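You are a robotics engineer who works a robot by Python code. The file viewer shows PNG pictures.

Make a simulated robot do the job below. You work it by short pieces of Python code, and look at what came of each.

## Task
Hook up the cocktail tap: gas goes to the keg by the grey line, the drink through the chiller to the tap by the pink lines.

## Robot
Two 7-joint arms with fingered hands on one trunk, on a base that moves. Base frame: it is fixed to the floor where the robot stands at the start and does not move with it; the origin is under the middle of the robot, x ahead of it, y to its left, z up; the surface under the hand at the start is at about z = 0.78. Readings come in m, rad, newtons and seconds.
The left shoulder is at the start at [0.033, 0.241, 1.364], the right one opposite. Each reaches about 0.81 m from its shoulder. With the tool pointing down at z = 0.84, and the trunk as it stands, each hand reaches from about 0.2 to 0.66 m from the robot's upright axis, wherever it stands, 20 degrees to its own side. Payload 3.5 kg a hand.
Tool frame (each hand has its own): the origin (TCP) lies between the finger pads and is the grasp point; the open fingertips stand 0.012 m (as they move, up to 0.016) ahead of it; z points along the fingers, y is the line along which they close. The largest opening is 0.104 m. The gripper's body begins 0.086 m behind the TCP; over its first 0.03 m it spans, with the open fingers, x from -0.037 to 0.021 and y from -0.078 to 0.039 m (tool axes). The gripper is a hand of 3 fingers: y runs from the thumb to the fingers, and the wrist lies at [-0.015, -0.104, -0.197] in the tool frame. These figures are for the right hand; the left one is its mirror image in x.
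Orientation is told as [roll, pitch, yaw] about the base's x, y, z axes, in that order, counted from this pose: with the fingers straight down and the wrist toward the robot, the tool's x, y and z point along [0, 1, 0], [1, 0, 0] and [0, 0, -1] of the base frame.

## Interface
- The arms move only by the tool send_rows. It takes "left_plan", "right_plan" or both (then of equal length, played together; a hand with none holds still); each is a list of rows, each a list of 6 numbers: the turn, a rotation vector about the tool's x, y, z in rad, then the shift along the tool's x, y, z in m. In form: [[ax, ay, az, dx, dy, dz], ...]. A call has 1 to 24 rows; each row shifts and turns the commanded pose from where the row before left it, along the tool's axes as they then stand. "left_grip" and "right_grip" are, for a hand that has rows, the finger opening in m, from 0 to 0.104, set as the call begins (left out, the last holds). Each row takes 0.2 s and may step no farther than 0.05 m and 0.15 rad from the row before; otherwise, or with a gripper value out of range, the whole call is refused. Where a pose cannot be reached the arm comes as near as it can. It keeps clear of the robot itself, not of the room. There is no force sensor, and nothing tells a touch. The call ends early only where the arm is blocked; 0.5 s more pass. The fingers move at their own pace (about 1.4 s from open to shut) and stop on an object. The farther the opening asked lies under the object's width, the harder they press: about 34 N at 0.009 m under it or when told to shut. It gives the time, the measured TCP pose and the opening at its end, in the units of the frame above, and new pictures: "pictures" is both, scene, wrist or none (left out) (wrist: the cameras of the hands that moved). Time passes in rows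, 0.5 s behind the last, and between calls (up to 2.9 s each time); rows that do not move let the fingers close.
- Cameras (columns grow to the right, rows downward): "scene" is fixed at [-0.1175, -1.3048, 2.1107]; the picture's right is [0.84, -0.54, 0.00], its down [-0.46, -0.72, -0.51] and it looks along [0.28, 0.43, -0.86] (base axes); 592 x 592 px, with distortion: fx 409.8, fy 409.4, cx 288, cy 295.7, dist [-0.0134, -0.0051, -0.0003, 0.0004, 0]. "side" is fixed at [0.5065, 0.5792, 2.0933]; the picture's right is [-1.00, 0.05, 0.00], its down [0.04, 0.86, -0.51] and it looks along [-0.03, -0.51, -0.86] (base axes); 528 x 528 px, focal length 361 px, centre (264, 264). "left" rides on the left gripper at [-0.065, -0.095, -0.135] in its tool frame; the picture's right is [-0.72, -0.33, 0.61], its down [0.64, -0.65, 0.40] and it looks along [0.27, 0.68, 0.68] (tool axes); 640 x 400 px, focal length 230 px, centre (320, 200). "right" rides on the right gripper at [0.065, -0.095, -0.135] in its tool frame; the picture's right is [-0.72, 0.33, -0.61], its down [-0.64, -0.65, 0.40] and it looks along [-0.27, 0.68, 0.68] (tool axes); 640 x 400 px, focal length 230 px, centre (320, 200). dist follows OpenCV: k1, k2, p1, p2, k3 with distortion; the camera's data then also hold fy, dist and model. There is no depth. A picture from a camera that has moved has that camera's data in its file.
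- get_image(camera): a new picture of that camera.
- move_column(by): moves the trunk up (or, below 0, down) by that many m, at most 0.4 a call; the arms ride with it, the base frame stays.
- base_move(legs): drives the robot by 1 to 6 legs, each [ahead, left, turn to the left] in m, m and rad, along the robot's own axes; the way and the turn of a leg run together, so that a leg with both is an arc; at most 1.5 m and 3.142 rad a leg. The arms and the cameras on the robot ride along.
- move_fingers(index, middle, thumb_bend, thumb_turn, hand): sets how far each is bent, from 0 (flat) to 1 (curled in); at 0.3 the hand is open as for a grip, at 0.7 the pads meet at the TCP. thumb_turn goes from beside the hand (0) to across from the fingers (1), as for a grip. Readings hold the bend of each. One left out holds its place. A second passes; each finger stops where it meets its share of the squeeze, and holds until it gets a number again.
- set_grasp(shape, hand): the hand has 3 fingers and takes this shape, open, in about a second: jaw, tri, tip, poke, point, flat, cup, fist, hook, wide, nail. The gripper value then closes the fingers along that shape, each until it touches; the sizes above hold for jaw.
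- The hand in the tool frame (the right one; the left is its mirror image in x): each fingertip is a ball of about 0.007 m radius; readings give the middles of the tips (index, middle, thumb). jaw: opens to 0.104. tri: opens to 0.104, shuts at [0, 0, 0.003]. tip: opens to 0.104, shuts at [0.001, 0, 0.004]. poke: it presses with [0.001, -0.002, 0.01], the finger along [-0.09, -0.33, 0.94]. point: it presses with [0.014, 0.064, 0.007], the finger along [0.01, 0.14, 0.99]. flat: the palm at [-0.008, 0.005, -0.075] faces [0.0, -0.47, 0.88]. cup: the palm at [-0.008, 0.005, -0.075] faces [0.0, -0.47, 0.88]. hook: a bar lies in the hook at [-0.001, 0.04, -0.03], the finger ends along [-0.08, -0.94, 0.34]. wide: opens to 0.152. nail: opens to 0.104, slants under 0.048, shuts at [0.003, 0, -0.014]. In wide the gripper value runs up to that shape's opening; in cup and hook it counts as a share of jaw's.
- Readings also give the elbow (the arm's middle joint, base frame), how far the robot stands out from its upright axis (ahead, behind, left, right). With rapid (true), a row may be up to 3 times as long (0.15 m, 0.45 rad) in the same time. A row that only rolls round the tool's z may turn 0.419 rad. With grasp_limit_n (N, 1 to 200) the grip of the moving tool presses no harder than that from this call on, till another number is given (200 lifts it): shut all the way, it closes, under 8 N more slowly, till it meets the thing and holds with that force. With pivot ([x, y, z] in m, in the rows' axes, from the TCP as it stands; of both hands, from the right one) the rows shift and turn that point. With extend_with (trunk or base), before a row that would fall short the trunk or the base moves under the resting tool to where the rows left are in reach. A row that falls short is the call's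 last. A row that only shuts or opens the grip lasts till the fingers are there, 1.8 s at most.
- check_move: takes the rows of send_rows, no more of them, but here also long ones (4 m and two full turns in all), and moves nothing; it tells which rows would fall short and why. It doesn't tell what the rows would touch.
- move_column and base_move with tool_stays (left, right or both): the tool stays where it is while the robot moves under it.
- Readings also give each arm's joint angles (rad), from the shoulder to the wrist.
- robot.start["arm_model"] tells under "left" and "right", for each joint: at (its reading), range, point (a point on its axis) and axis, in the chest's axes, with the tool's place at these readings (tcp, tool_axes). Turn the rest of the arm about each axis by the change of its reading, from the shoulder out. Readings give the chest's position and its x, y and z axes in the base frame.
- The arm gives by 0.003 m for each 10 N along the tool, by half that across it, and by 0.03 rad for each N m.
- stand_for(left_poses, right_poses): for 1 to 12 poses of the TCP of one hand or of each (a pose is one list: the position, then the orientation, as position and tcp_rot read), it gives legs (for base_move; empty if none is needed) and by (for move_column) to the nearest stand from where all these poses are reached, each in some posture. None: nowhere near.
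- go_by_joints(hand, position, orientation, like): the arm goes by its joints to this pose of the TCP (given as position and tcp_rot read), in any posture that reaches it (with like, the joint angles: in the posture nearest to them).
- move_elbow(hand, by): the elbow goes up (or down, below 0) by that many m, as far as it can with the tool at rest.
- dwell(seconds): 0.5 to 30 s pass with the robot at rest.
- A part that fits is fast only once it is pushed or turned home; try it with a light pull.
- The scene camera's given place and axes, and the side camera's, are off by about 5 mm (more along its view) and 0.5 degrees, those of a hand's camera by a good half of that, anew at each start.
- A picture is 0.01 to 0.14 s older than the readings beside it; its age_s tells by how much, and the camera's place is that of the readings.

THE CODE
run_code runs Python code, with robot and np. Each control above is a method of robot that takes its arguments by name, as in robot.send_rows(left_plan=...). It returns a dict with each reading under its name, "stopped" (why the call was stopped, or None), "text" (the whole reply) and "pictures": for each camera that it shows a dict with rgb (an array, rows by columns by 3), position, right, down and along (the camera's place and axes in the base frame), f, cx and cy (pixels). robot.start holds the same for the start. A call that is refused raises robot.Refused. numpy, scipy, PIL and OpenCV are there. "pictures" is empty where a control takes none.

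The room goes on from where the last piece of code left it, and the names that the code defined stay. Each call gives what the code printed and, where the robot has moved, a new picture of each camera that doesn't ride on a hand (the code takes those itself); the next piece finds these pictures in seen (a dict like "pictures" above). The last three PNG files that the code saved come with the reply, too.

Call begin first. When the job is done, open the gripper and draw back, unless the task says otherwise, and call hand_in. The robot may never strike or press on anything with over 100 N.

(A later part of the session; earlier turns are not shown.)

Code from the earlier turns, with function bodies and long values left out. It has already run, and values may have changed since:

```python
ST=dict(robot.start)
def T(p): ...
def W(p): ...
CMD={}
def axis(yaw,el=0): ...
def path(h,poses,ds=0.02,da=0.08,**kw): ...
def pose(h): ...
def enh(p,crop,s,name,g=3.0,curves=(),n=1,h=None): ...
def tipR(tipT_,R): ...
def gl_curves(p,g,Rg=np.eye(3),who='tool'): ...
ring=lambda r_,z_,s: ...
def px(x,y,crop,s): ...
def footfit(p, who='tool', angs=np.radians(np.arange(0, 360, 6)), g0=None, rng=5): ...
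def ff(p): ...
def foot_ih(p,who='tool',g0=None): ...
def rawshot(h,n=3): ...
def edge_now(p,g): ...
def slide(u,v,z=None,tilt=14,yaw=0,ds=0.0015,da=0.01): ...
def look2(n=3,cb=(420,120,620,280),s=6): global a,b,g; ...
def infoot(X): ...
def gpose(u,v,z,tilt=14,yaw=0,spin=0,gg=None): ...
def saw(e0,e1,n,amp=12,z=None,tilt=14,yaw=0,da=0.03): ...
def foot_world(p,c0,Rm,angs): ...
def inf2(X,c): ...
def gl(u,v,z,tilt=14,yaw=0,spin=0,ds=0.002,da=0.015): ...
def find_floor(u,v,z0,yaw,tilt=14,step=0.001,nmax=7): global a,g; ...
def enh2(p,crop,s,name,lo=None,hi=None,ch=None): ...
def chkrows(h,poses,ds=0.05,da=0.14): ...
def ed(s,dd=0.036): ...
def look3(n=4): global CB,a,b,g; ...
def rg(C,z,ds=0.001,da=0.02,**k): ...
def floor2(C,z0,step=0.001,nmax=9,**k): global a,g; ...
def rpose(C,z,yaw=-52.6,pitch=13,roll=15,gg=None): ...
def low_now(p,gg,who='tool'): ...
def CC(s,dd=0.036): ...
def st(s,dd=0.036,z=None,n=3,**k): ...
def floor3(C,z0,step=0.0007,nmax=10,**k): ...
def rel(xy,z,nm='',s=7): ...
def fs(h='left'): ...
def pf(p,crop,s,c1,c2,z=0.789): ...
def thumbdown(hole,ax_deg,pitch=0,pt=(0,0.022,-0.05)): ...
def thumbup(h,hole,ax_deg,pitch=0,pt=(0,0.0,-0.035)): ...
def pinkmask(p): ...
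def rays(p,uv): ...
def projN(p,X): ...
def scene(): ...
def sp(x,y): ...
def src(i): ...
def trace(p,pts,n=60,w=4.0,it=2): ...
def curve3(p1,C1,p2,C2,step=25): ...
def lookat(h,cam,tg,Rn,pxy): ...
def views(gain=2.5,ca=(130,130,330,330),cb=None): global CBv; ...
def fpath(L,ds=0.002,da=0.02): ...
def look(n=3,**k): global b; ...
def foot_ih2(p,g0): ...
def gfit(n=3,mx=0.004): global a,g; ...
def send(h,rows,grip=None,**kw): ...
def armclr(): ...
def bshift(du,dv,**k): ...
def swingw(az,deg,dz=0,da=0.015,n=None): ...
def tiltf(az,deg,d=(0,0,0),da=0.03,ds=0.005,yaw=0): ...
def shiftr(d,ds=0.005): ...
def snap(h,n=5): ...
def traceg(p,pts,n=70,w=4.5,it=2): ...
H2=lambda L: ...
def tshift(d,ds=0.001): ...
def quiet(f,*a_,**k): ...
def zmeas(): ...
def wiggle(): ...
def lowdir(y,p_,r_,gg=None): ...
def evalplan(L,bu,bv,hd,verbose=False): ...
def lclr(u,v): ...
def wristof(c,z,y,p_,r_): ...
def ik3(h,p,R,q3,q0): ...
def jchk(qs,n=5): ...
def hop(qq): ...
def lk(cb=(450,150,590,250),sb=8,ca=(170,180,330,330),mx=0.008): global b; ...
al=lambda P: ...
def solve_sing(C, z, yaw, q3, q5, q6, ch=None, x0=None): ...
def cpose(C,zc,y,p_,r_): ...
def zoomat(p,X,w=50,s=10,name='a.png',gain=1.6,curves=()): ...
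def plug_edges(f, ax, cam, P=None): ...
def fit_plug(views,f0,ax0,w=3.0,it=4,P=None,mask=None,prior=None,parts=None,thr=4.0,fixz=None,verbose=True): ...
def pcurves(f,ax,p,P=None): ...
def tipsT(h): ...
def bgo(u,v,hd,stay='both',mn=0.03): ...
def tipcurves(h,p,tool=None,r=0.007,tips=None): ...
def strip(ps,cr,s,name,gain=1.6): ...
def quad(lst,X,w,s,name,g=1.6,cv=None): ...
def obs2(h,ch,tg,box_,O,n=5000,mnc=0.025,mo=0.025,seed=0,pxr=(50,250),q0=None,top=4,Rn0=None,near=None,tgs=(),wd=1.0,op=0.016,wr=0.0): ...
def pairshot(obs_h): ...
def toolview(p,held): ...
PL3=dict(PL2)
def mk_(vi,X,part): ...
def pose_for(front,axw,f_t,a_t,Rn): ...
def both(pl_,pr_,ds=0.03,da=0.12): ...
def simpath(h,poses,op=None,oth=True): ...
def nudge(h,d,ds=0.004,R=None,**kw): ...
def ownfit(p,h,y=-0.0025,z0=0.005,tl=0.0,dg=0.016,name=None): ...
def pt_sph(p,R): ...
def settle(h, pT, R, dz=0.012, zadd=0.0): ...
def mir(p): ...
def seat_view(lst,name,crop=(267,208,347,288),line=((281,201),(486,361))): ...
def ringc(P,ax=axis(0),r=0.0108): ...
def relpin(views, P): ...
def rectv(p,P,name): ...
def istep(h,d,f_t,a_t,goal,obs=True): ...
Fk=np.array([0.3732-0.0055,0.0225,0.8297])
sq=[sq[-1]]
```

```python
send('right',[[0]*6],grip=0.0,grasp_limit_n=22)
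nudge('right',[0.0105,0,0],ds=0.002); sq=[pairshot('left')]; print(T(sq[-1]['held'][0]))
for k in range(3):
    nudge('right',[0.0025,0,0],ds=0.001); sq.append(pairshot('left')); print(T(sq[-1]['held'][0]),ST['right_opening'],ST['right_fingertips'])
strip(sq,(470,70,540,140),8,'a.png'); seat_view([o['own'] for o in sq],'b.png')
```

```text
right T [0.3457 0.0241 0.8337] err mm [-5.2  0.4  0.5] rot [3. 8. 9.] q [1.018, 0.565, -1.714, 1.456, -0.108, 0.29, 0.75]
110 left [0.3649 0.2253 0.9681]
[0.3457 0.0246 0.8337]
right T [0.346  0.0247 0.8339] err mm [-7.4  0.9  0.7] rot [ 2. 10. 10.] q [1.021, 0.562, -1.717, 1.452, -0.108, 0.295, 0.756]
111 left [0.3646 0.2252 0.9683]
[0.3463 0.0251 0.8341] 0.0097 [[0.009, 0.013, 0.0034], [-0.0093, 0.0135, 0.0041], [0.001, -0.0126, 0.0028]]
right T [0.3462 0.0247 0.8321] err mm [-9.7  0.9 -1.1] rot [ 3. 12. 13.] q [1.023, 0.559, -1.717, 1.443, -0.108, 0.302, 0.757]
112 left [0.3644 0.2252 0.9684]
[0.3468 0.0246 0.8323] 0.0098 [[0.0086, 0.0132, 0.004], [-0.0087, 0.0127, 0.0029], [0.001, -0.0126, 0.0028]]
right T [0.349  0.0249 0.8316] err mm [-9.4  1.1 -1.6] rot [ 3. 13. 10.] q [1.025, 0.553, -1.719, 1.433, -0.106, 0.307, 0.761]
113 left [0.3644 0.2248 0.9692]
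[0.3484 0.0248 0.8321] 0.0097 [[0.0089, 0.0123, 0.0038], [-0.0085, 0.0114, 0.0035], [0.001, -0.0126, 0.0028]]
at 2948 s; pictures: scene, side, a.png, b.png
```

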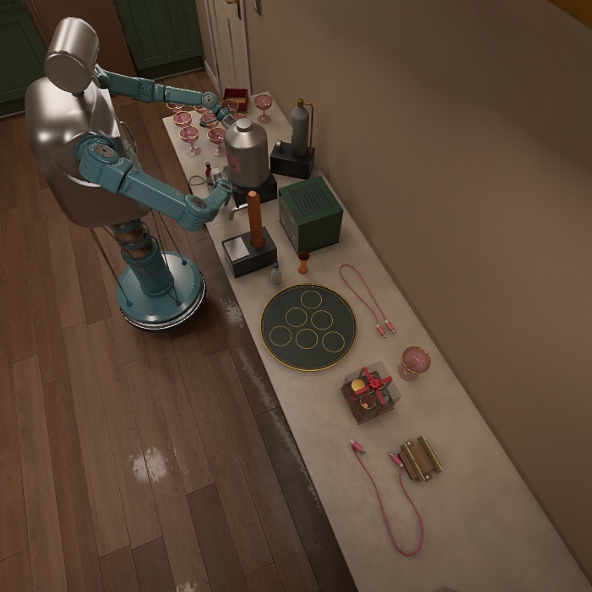

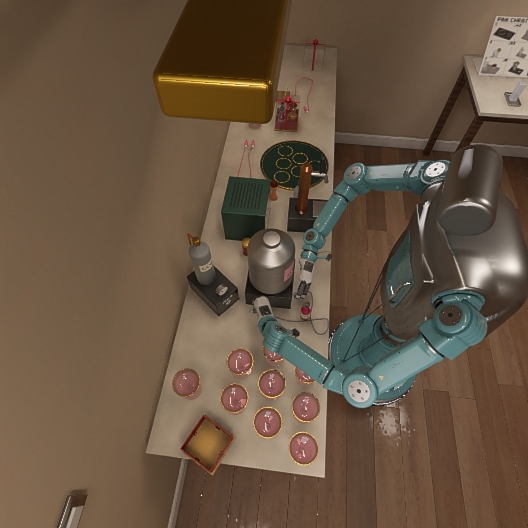

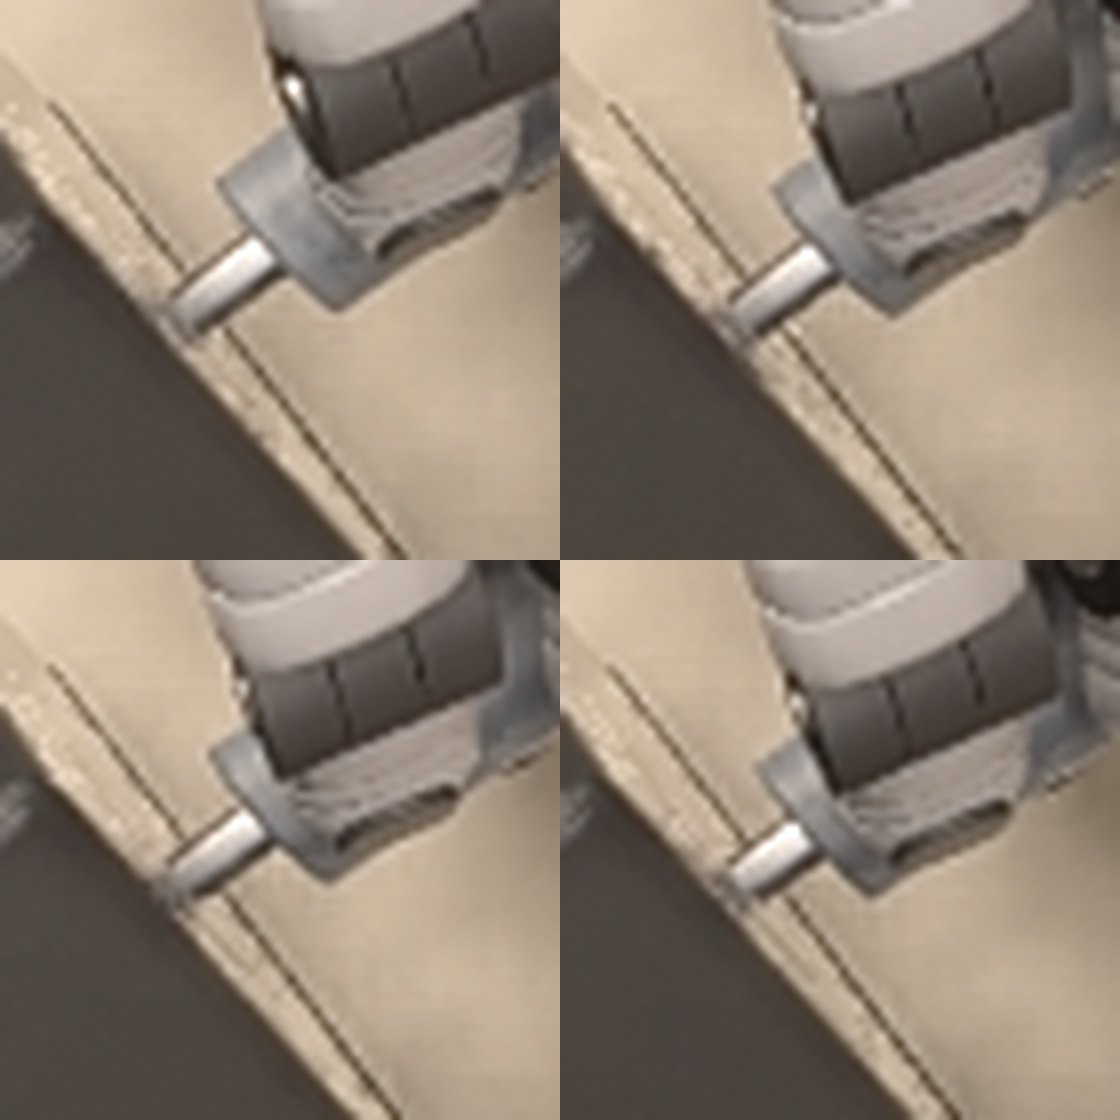

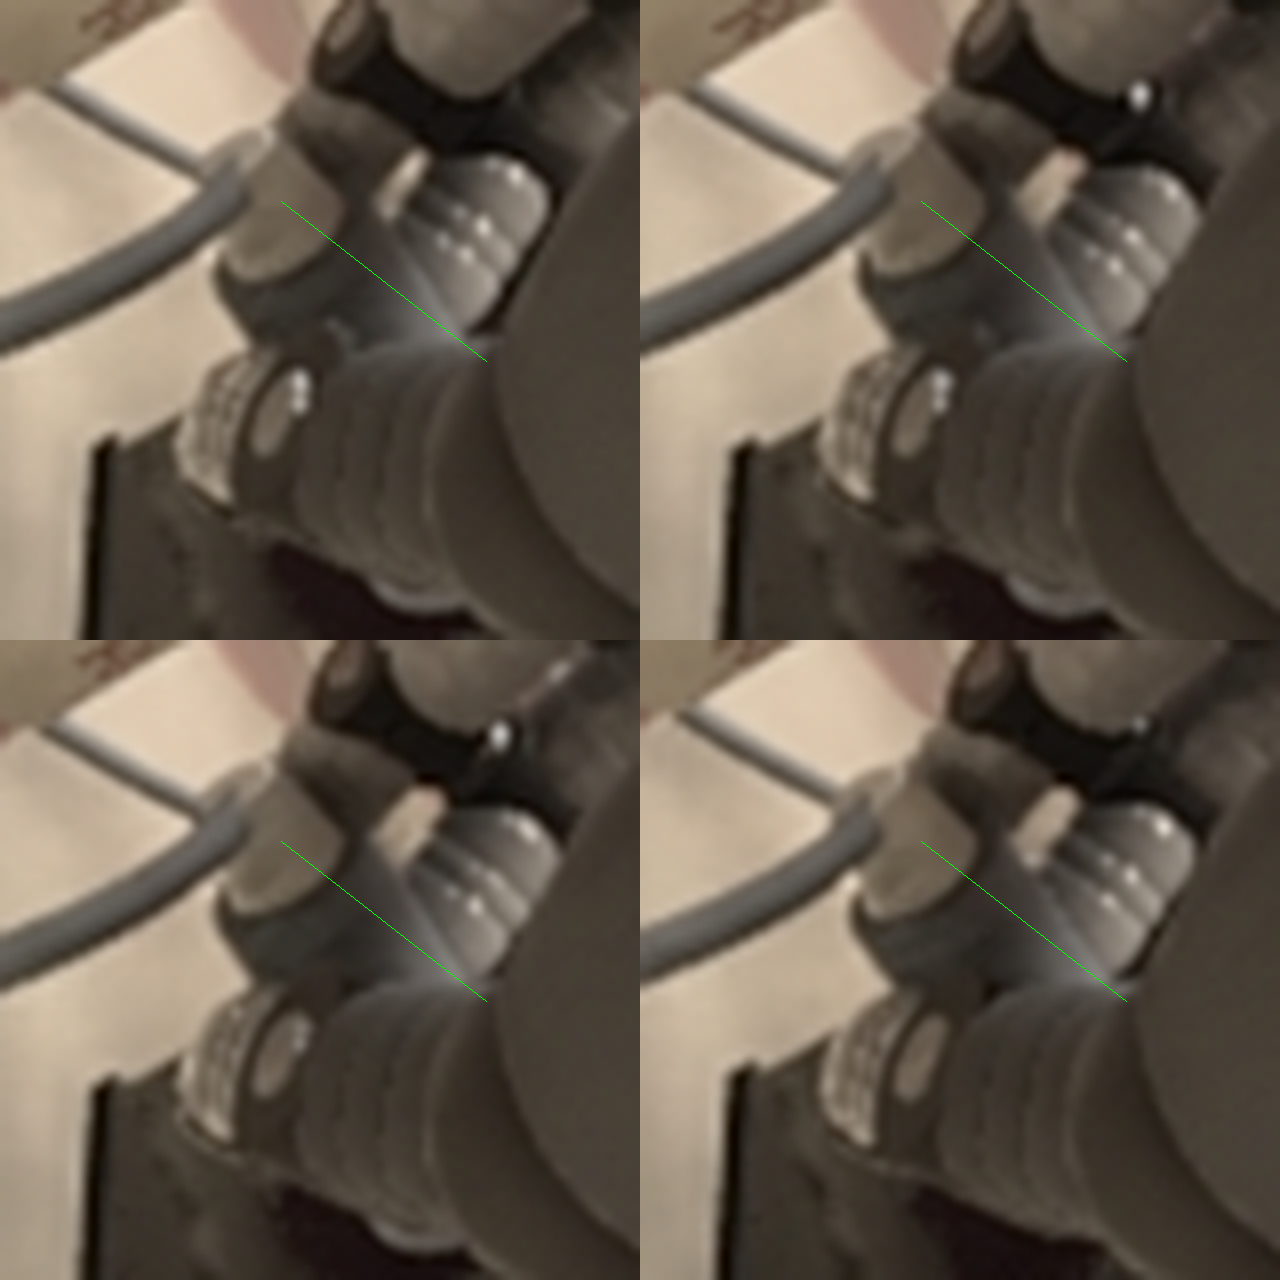

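```python
nudge('right',[-0.009,0.0005,0],ds=0.003,grip=0.0,grasp_limit_n=8)
send('right',[[0]*6],grip=0.026,grasp_limit_n=4)
o=pairshot('left'); t=T(o['held'][0]); print('free',t,T(CMD['right'][0]))
Fq,aq=fit_plug([o,o['own']],Fk-[0.0005,0,0],axis(0),w=2.5,P=PL3,prior=(0.002,0.05),mask=lambda vi,X,part:(vi==0 and part in('boot','end','rear','tip')) or (vi==0 and part=='bar' and X[0]<Fk[0]-0.005) or (vi==0 and part=='pin' and X[0]>0.372) or (vi==1 and (part in('pin','tip','front') or (part=='bar' and X[0]>0.352 and X[1]<0.0225))))
Rm=o['held'][1]; print('plug centre in tool',(Rm.T@(W(Fq-0.019*aq)-o['held'][0])*1000).round(1)); fs('right')
enh(o,(470,70,540,140),9,'a.png',g=1.5,curves=pcurves(Fq,aq,o,PL3)); enh(o['own'],(257,198,357,298),7,'b.png',g=1.9,curves=pcurves(Fq,aq,o['own'],PL3))
```

```text
right T [0.3469 0.0229 0.8333] err mm [-2.5 -1.4  0.1] rot [-1.  7.  3.] q [1.016, 0.565, -1.712, 1.456, -0.108, 0.284, 0.749]
114 left [0.3658 0.2256 0.9687]
free [0.3485 0.024  0.8332] [0.3494 0.0243 0.8332]
plug front [0.3663 0.0242 0.8305] yaw 1.8 el -0.1 n 41 mad 0.19
plug centre in tool [ 1.8 -1.7  1.7]
tri 0.026 [0.6, 0.6, 0.6, 1.0] [[0.0095, 0.0196, 0.0041], [-0.0092, 0.0202, 0.0037], [0.0003, -0.0206, 0.0034]]
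at 2951 s; pictures: scene, side, a.png, b.png
```

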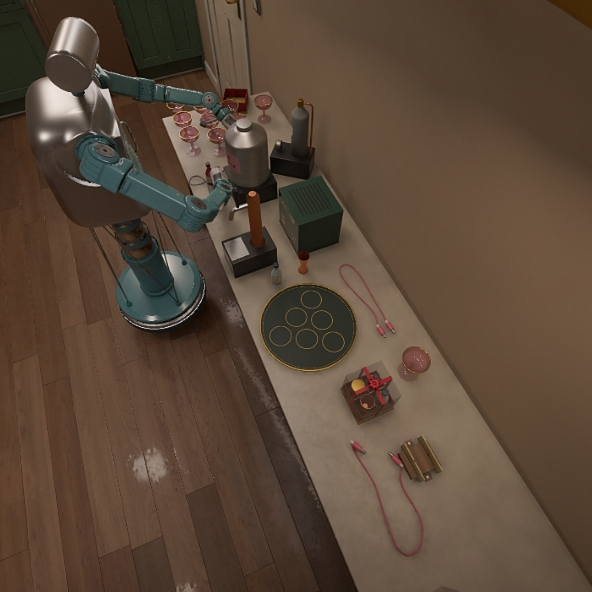

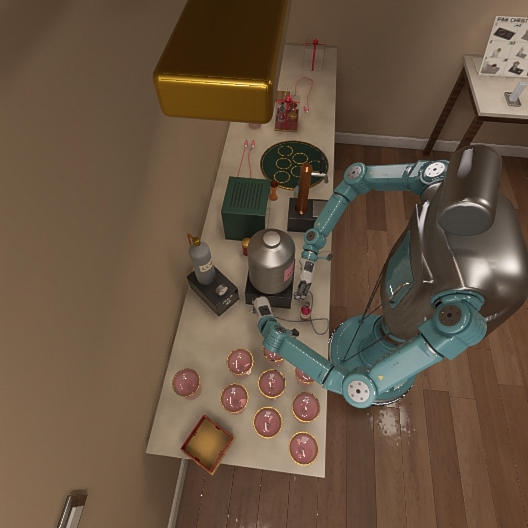

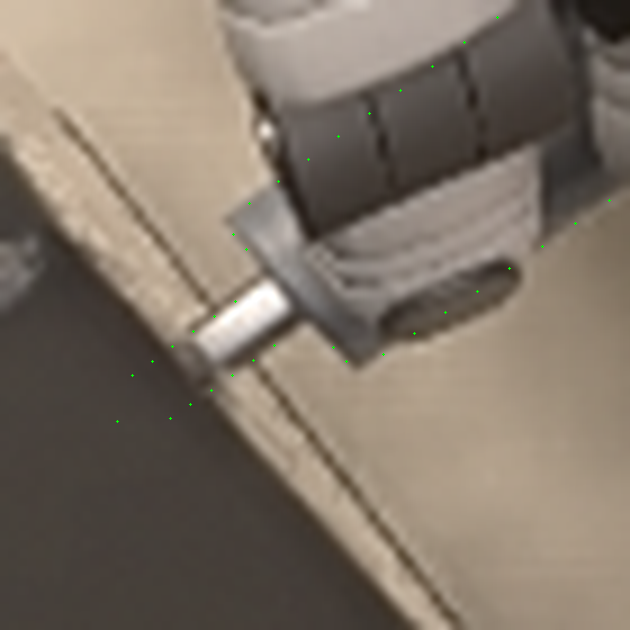

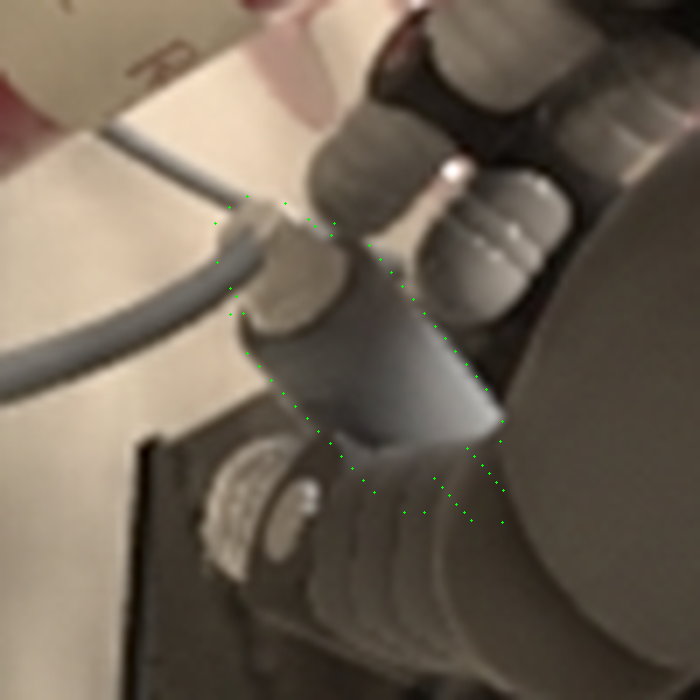

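```python
send('right',[[0]*6],grip=0.0,grasp_limit_n=4); fs('right')
sq=[pairshot('left')]; print(T(sq[-1]['held'][0]))
for k in range(3):
    nudge('right',[0.002,0,0],ds=0.001); sq.append(pairshot('left')); print(T(sq[-1]['held'][0]),ST['right_opening'],ST['right_fingertips'])
strip(sq,(470,70,540,140),8,'a.png'); seat_view([o['own'] for o in sq],'b.png')
```

```text
tri 0.0126 [0.66, 0.66, 0.64, 1.0] [[0.0075, 0.0121, 0.0038], [-0.0078, 0.0125, 0.0033], [0.0003, -0.0173, 0.0032]]
115 left [0.3658 0.2256 0.9687]
[0.3485 0.0241 0.8333]
right T [0.3488 0.0234 0.8341] err mm [-2.6 -0.9  0.9] rot [-1.  4.  3.] q [1.021, 0.564, -1.712, 1.452, -0.11, 0.288, 0.752]
116 left [0.3657 0.2256 0.9688]
[0.3494 0.0238 0.8333] 0.0122 [[0.0095, 0.0123, 0.0036], [-0.0086, 0.0118, 0.0043], [0.0013, -0.0173, 0.0024]]
right T [0.3502 0.0241 0.8327] err mm [-3.2 -0.2 -0.5] rot [-1.  4.  5.] q [1.023, 0.56, -1.714, 1.447, -0.108, 0.291, 0.754]
117 left [0.3655 0.2255 0.9689]
[0.35   0.0245 0.8329] 0.0107 [[0.0095, 0.0123, 0.0036], [-0.0086, 0.0118, 0.0043], [0.0014, -0.0167, 0.0035]]
right T [0.3517 0.0241 0.834 ] err mm [-3.7 -0.2  0.8] rot [-1.  5.  2.] q [1.025, 0.553, -1.716, 1.435, -0.108, 0.298, 0.757]
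118 left [0.3655 0.2255 0.9689]
[0.3518 0.0241 0.8336] 0.0107 [[0.0095, 0.0123, 0.0036], [-0.0088, 0.0122, 0.0054], [0.0013, -0.0165, 0.0023]]
at 2956 s; pictures: scene, side, a.png, b.png
```

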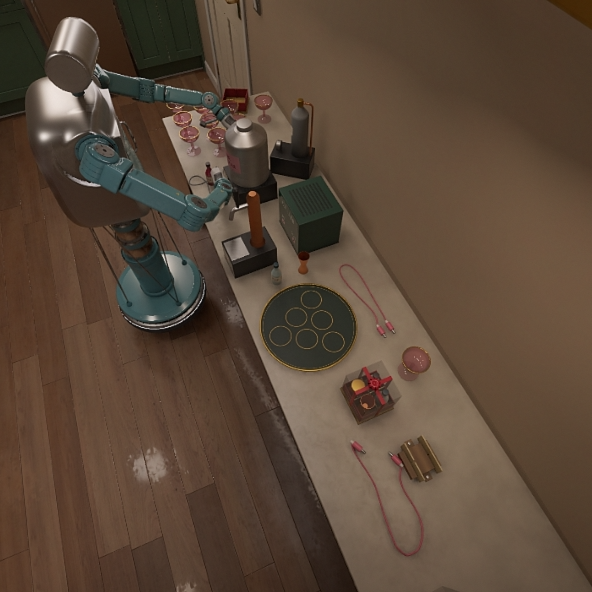

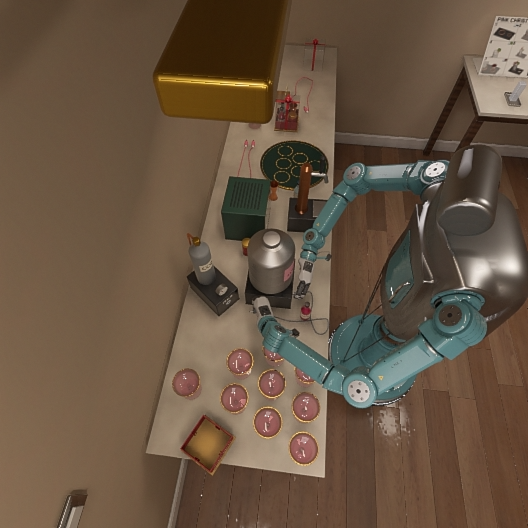

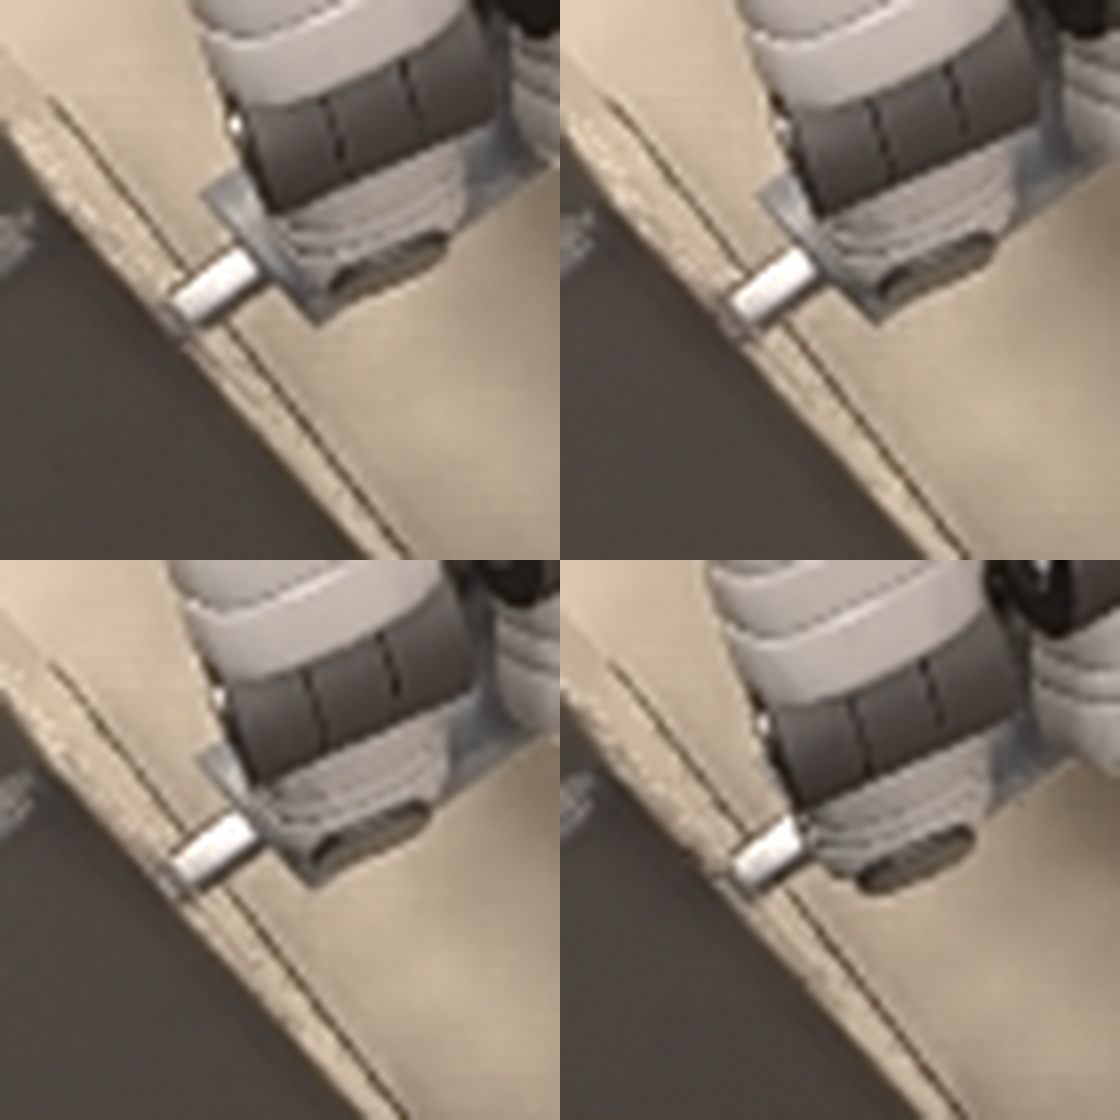

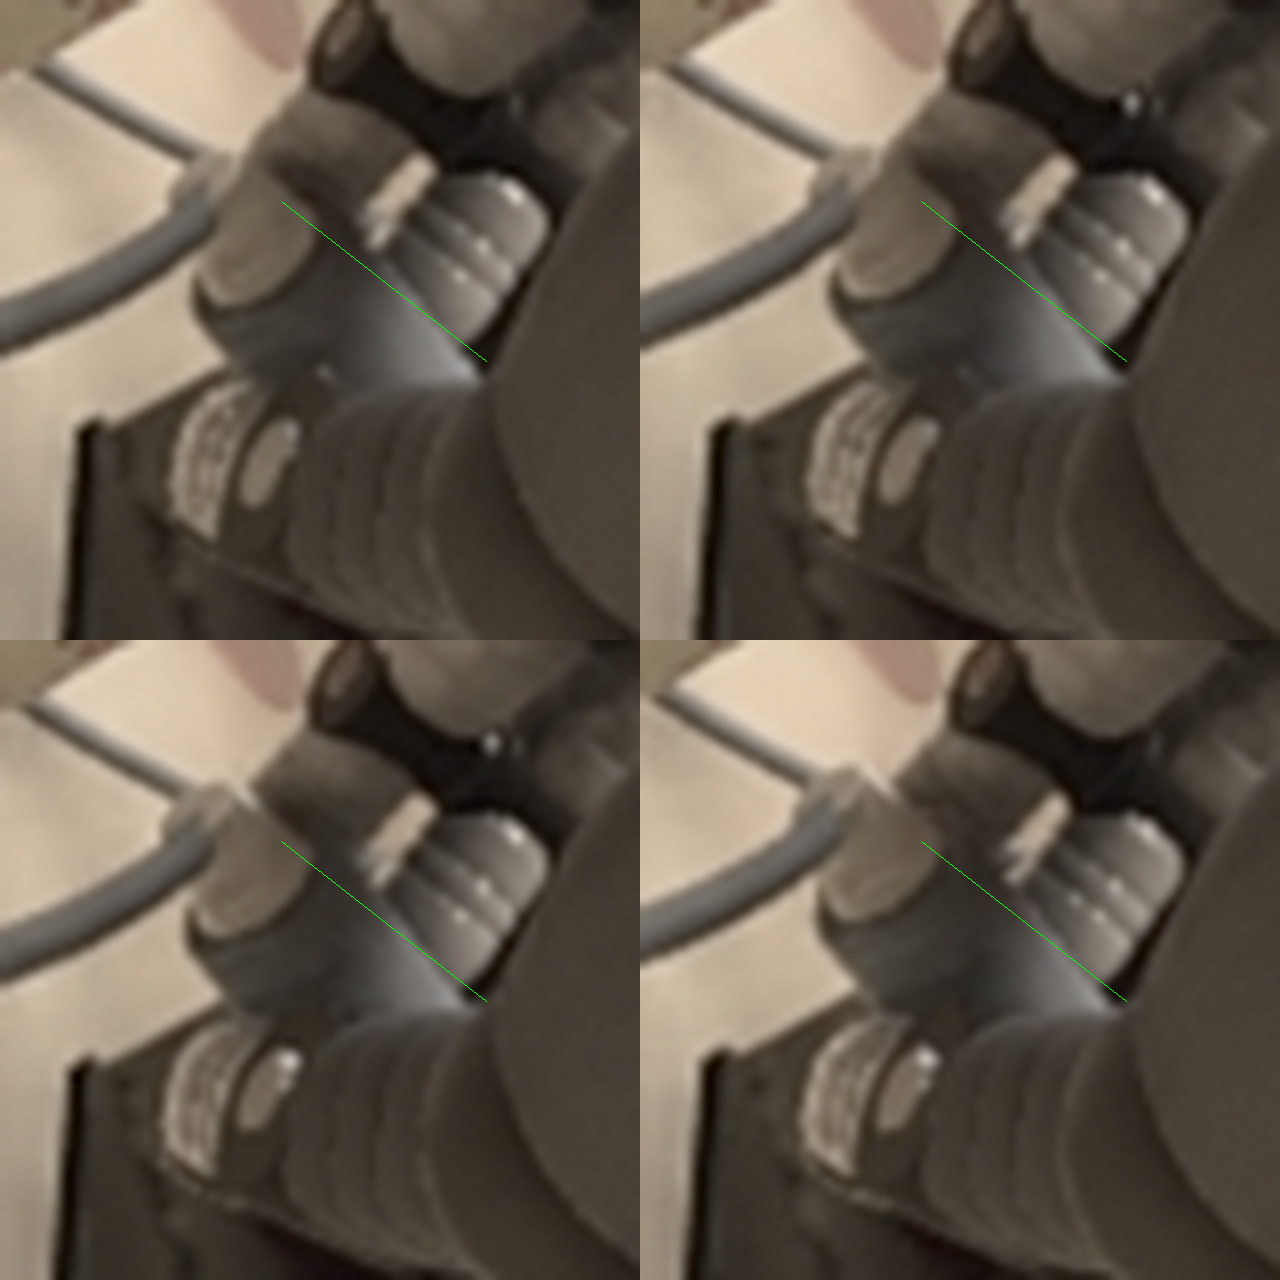

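```python
nudge('right',[-0.003,0,0],ds=0.003)
send('right',[[0]*6],grip=0.026)
tgt=np.array([0.3667-0.0215,0.0226,0.8328])
nudge('right',tgt-T(pose('right')[0])-[0.003,0,0],ds=0.003); nudge('right',[0.003,0,0],ds=0.002)
o=pairshot('left'); t=T(o['held'][0]); print('free',t,T(CMD['right'][0]))
send('right',[[0]*6],grip=0.0,grasp_limit_n=6); send('right',[[0]*6],grip=0.0,grasp_limit_n=18); fs('right')
sq=[pairshot('left')]; print(T(sq[-1]['held'][0]))
def wig(h,ax,adv,rad,turns=2,n=8):
    p0=T(CMD[h][0]); Rr=CMD[h][1]; e1=np.cross([0,0,1.],ax); e2=np.array([0,0,1.]); N=turns*n
    P=[(p0+ax*adv*(i+1)/N+rad*min(1,(i+1)/3)*(np.cos(2*np.pi*i/n)*e1+np.sin(2*np.pi*i/n)*e2),Rr) for i in range(N)]+[(p0+ax*adv,Rr)]
    return path(h,P,ds=0.01)
nudge('right',[0.007,0,0],ds=0.002); sq.append(pairshot('left')); print(T(sq[-1]['held'][0]),ST['right_fingertips'])
wig('right',axis(0),0.003,0.003); sq.append(pairshot('left')); print(T(sq[-1]['held'][0]),ST['right_fingertips'])
strip(sq,(470,70,540,140),8,'a.png'); seat_view([o['own'] for o in sq],'b.png')
```

```text
right T [0.3513 0.0236 0.8342] err mm [-1.1 -0.7  1. ] rot [-1.  4.  4.] q [1.023, 0.559, -1.712, 1.443, -0.108, 0.29, 0.754]
right T [0.3425 0.0226 0.8306] err mm [-0.3 -0.6 -0.9] rot [-1.  3.  2.] q [1.004, 0.576, -1.705, 1.478, -0.113, 0.271, 0.738]
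right T [0.3448 0.0236 0.8314] err mm [-1.   0.3 -0.1] rot [1. 4. 4.] q [1.011, 0.571, -1.709, 1.464, -0.112, 0.281, 0.744]
119 left [0.3659 0.2256 0.9687]
free [0.3452 0.0235 0.8317] [0.3458 0.0232 0.8315]
tri 0.0104 [0.67, 0.66, 0.65, 1.0] [[0.0094, 0.0107, 0.0042], [-0.0075, 0.0119, 0.0042], [-0.0001, -0.0156, 0.0019]]
120 left [0.3659 0.2256 0.9687]
[0.3452 0.0236 0.8316]
right T [0.3467 0.0242 0.8313] err mm [-6.1  1.  -0.2] rot [2. 8. 7.] q [1.018, 0.564, -1.712, 1.447, -0.11, 0.295, 0.75]
121 left [0.3653 0.2256 0.969 ]
[0.3471 0.024  0.8312] [[0.0094, 0.0107, 0.0042], [-0.0075, 0.0119, 0.0042], [0.0009, -0.0155, 0.0027]]
right T [0.3489 0.024  0.8311] err mm [-6.9  0.7 -0.4] rot [ 2.  9. 10.] q [1.018, 0.555, -1.714, 1.433, -0.108, 0.304, 0.752]
122 left [0.3652 0.2253 0.9685]
[0.349  0.024  0.8311] [[0.0094, 0.0107, 0.0042], [-0.0075, 0.0119, 0.0042], [0.0009, -0.0155, 0.0027]]
at 2969 s; pictures: scene, side, a.png, b.png
```

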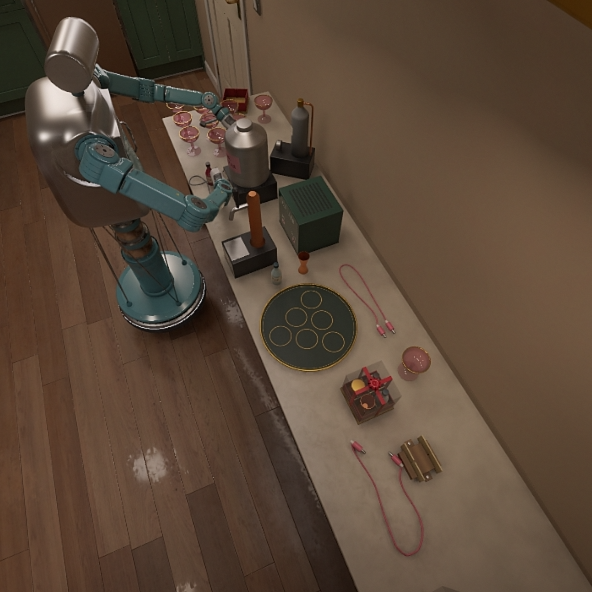

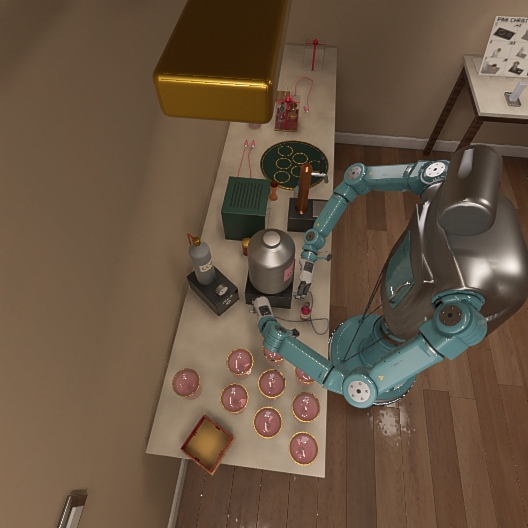

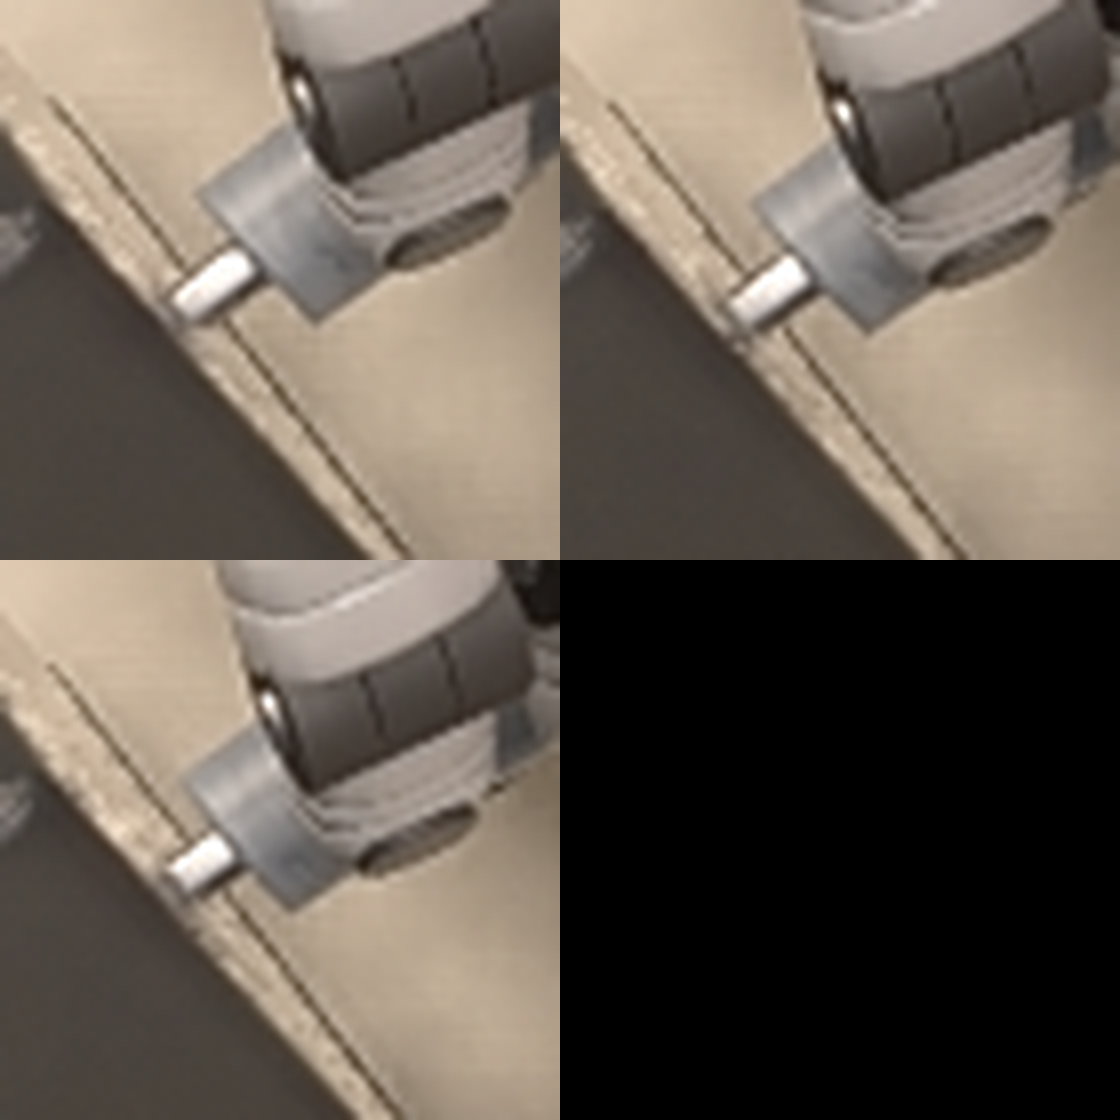

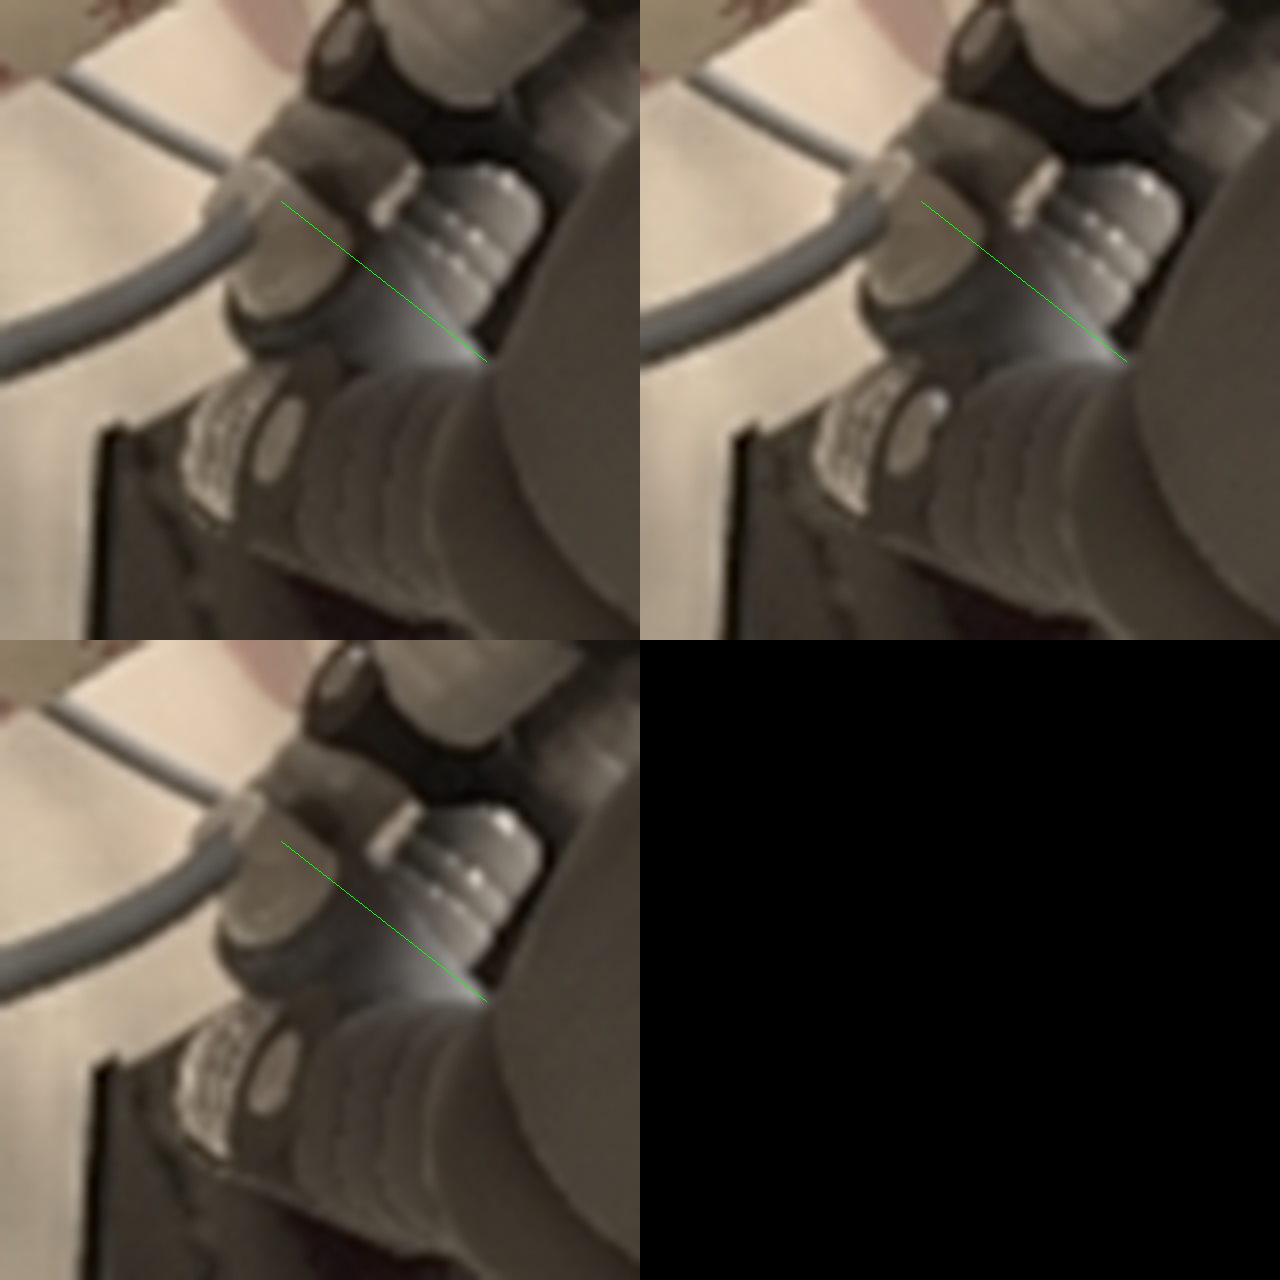

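```python
sq=[sq[-1]]
for k in range(2):
    wig('right',axis(0),0.0035,0.003); sq.append(pairshot('left')); print(T(sq[-1]['held'][0]),ST['right_fingertips'])
strip(sq,(470,70,540,140),8,'a.png'); seat_view([o['own'] for o in sq],'b.png')
```

```text
right T [0.3509 0.0242 0.8291] err mm [-8.4  1.  -2.4] rot [ 4. 11. 11.] q [1.019, 0.55, -1.714, 1.421, -0.108, 0.314, 0.756]
123 left [0.3651 0.2253 0.9686]
[0.3509 0.0236 0.8299] [[0.0094, 0.0107, 0.0042], [-0.0075, 0.0119, 0.0042], [-0.0004, -0.0134, 0.0034]]
right T [0.3546 0.0241 0.8306] err mm [-8.3  0.9 -0.9] rot [ 4. 13.  8.] q [1.026, 0.545, -1.717, 1.407, -0.108, 0.319, 0.763]
124 left [0.3651 0.2252 0.9686]
[0.3548 0.024  0.8306] [[0.0094, 0.0107, 0.0042], [-0.0075, 0.0119, 0.0042], [-0.0003, -0.0147, 0.0033]]
at 2978 s; pictures: scene, side, a.png, b.png
```

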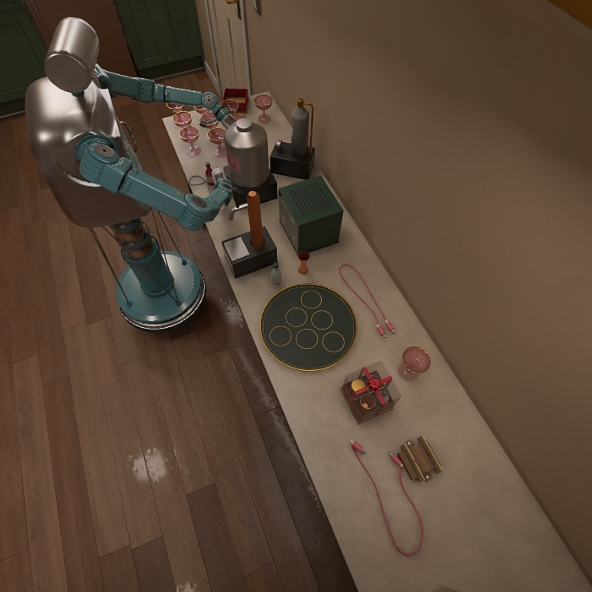

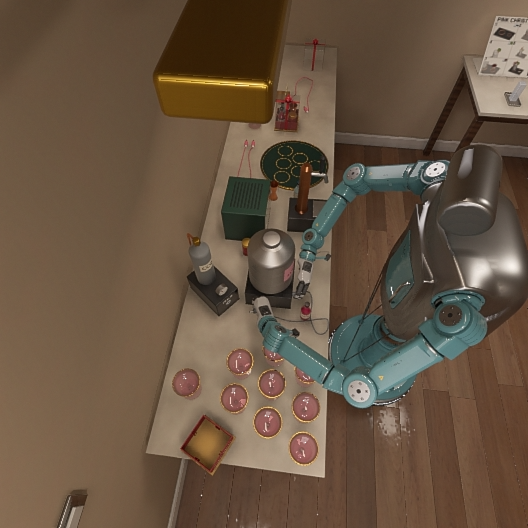

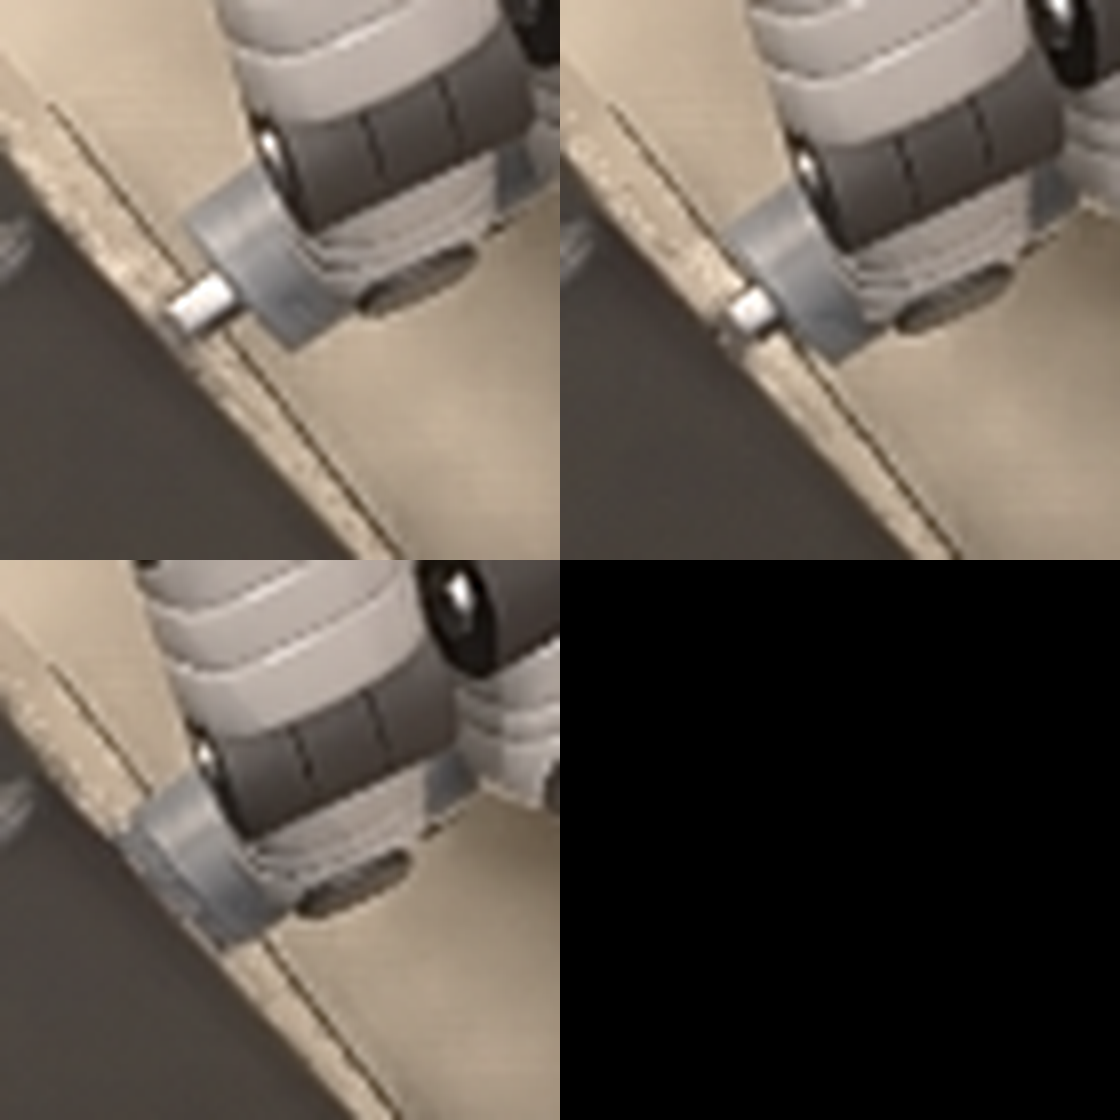

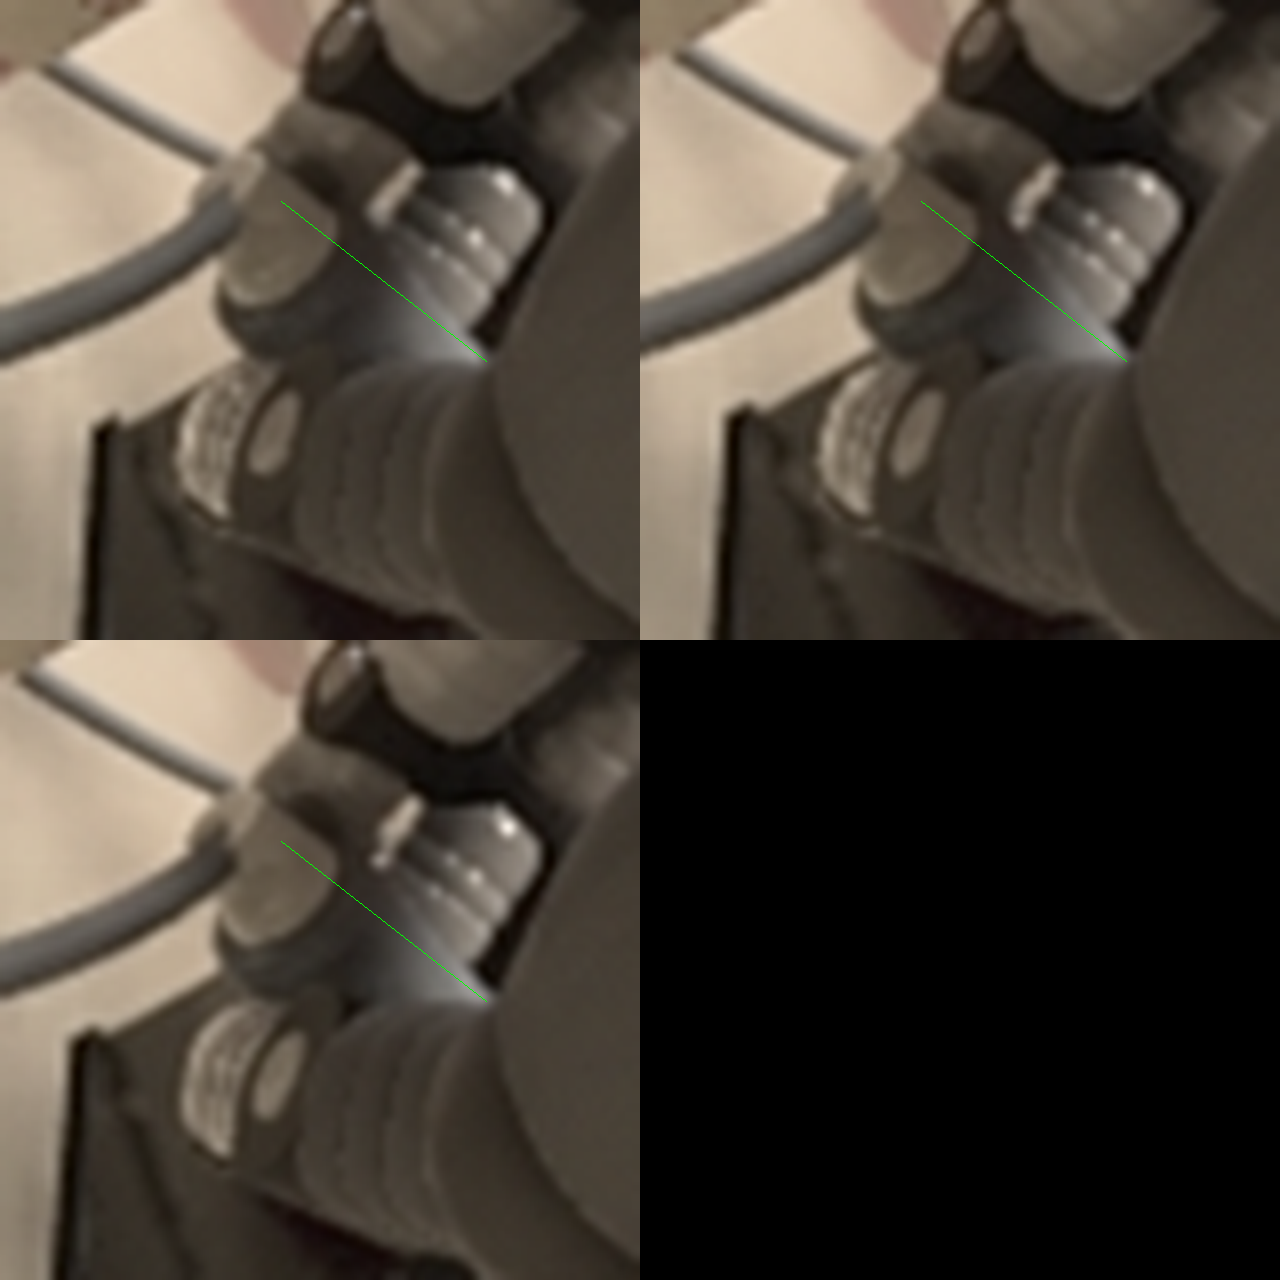

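```python
sq=[sq[-1]]
wig('right',axis(0),0.002,0.0025,turns=1); sq.append(pairshot('left')); print(T(sq[-1]['held'][0]))
nudge('right',[-0.010,0,0],ds=0.003); sq.append(pairshot('left')); print(T(sq[-1]['held'][0]))
nudge('right',[-0.0065,0,0],ds=0.0015); sq.append(pairshot('left')); print(T(sq[-1]['held'][0]))
strip(sq,(470,70,540,140),8,'a.png'); seat_view([o['own'] for o in sq],'b.png')
```

```text
right T [0.355  0.024  0.8305] err mm [-9.8  0.8 -1. ] rot [ 4. 13. 10.] q [1.028, 0.543, -1.717, 1.401, -0.108, 0.326, 0.764]
125 left [0.365  0.2252 0.9687]
[0.3552 0.0232 0.8303]
right T [0.3543 0.0237 0.8311] err mm [-0.5  0.4 -0.4] rot [1. 7. 3.] q [1.019, 0.555, -1.71, 1.428, -0.11, 0.302, 0.752]
126 left [0.3664 0.2252 0.9686]
[0.3537 0.0231 0.8313]
right T [0.3513 0.0226 0.8298] err mm [ 2.9 -0.7 -1.7] rot [-2.  2. -1.] q [1.011, 0.564, -1.703, 1.445, -0.112, 0.286, 0.745]
127 left [0.3655 0.2246 0.968 ]
[0.3508 0.0227 0.8306]
at 2984 s; pictures: scene, side, a.png, b.png
```

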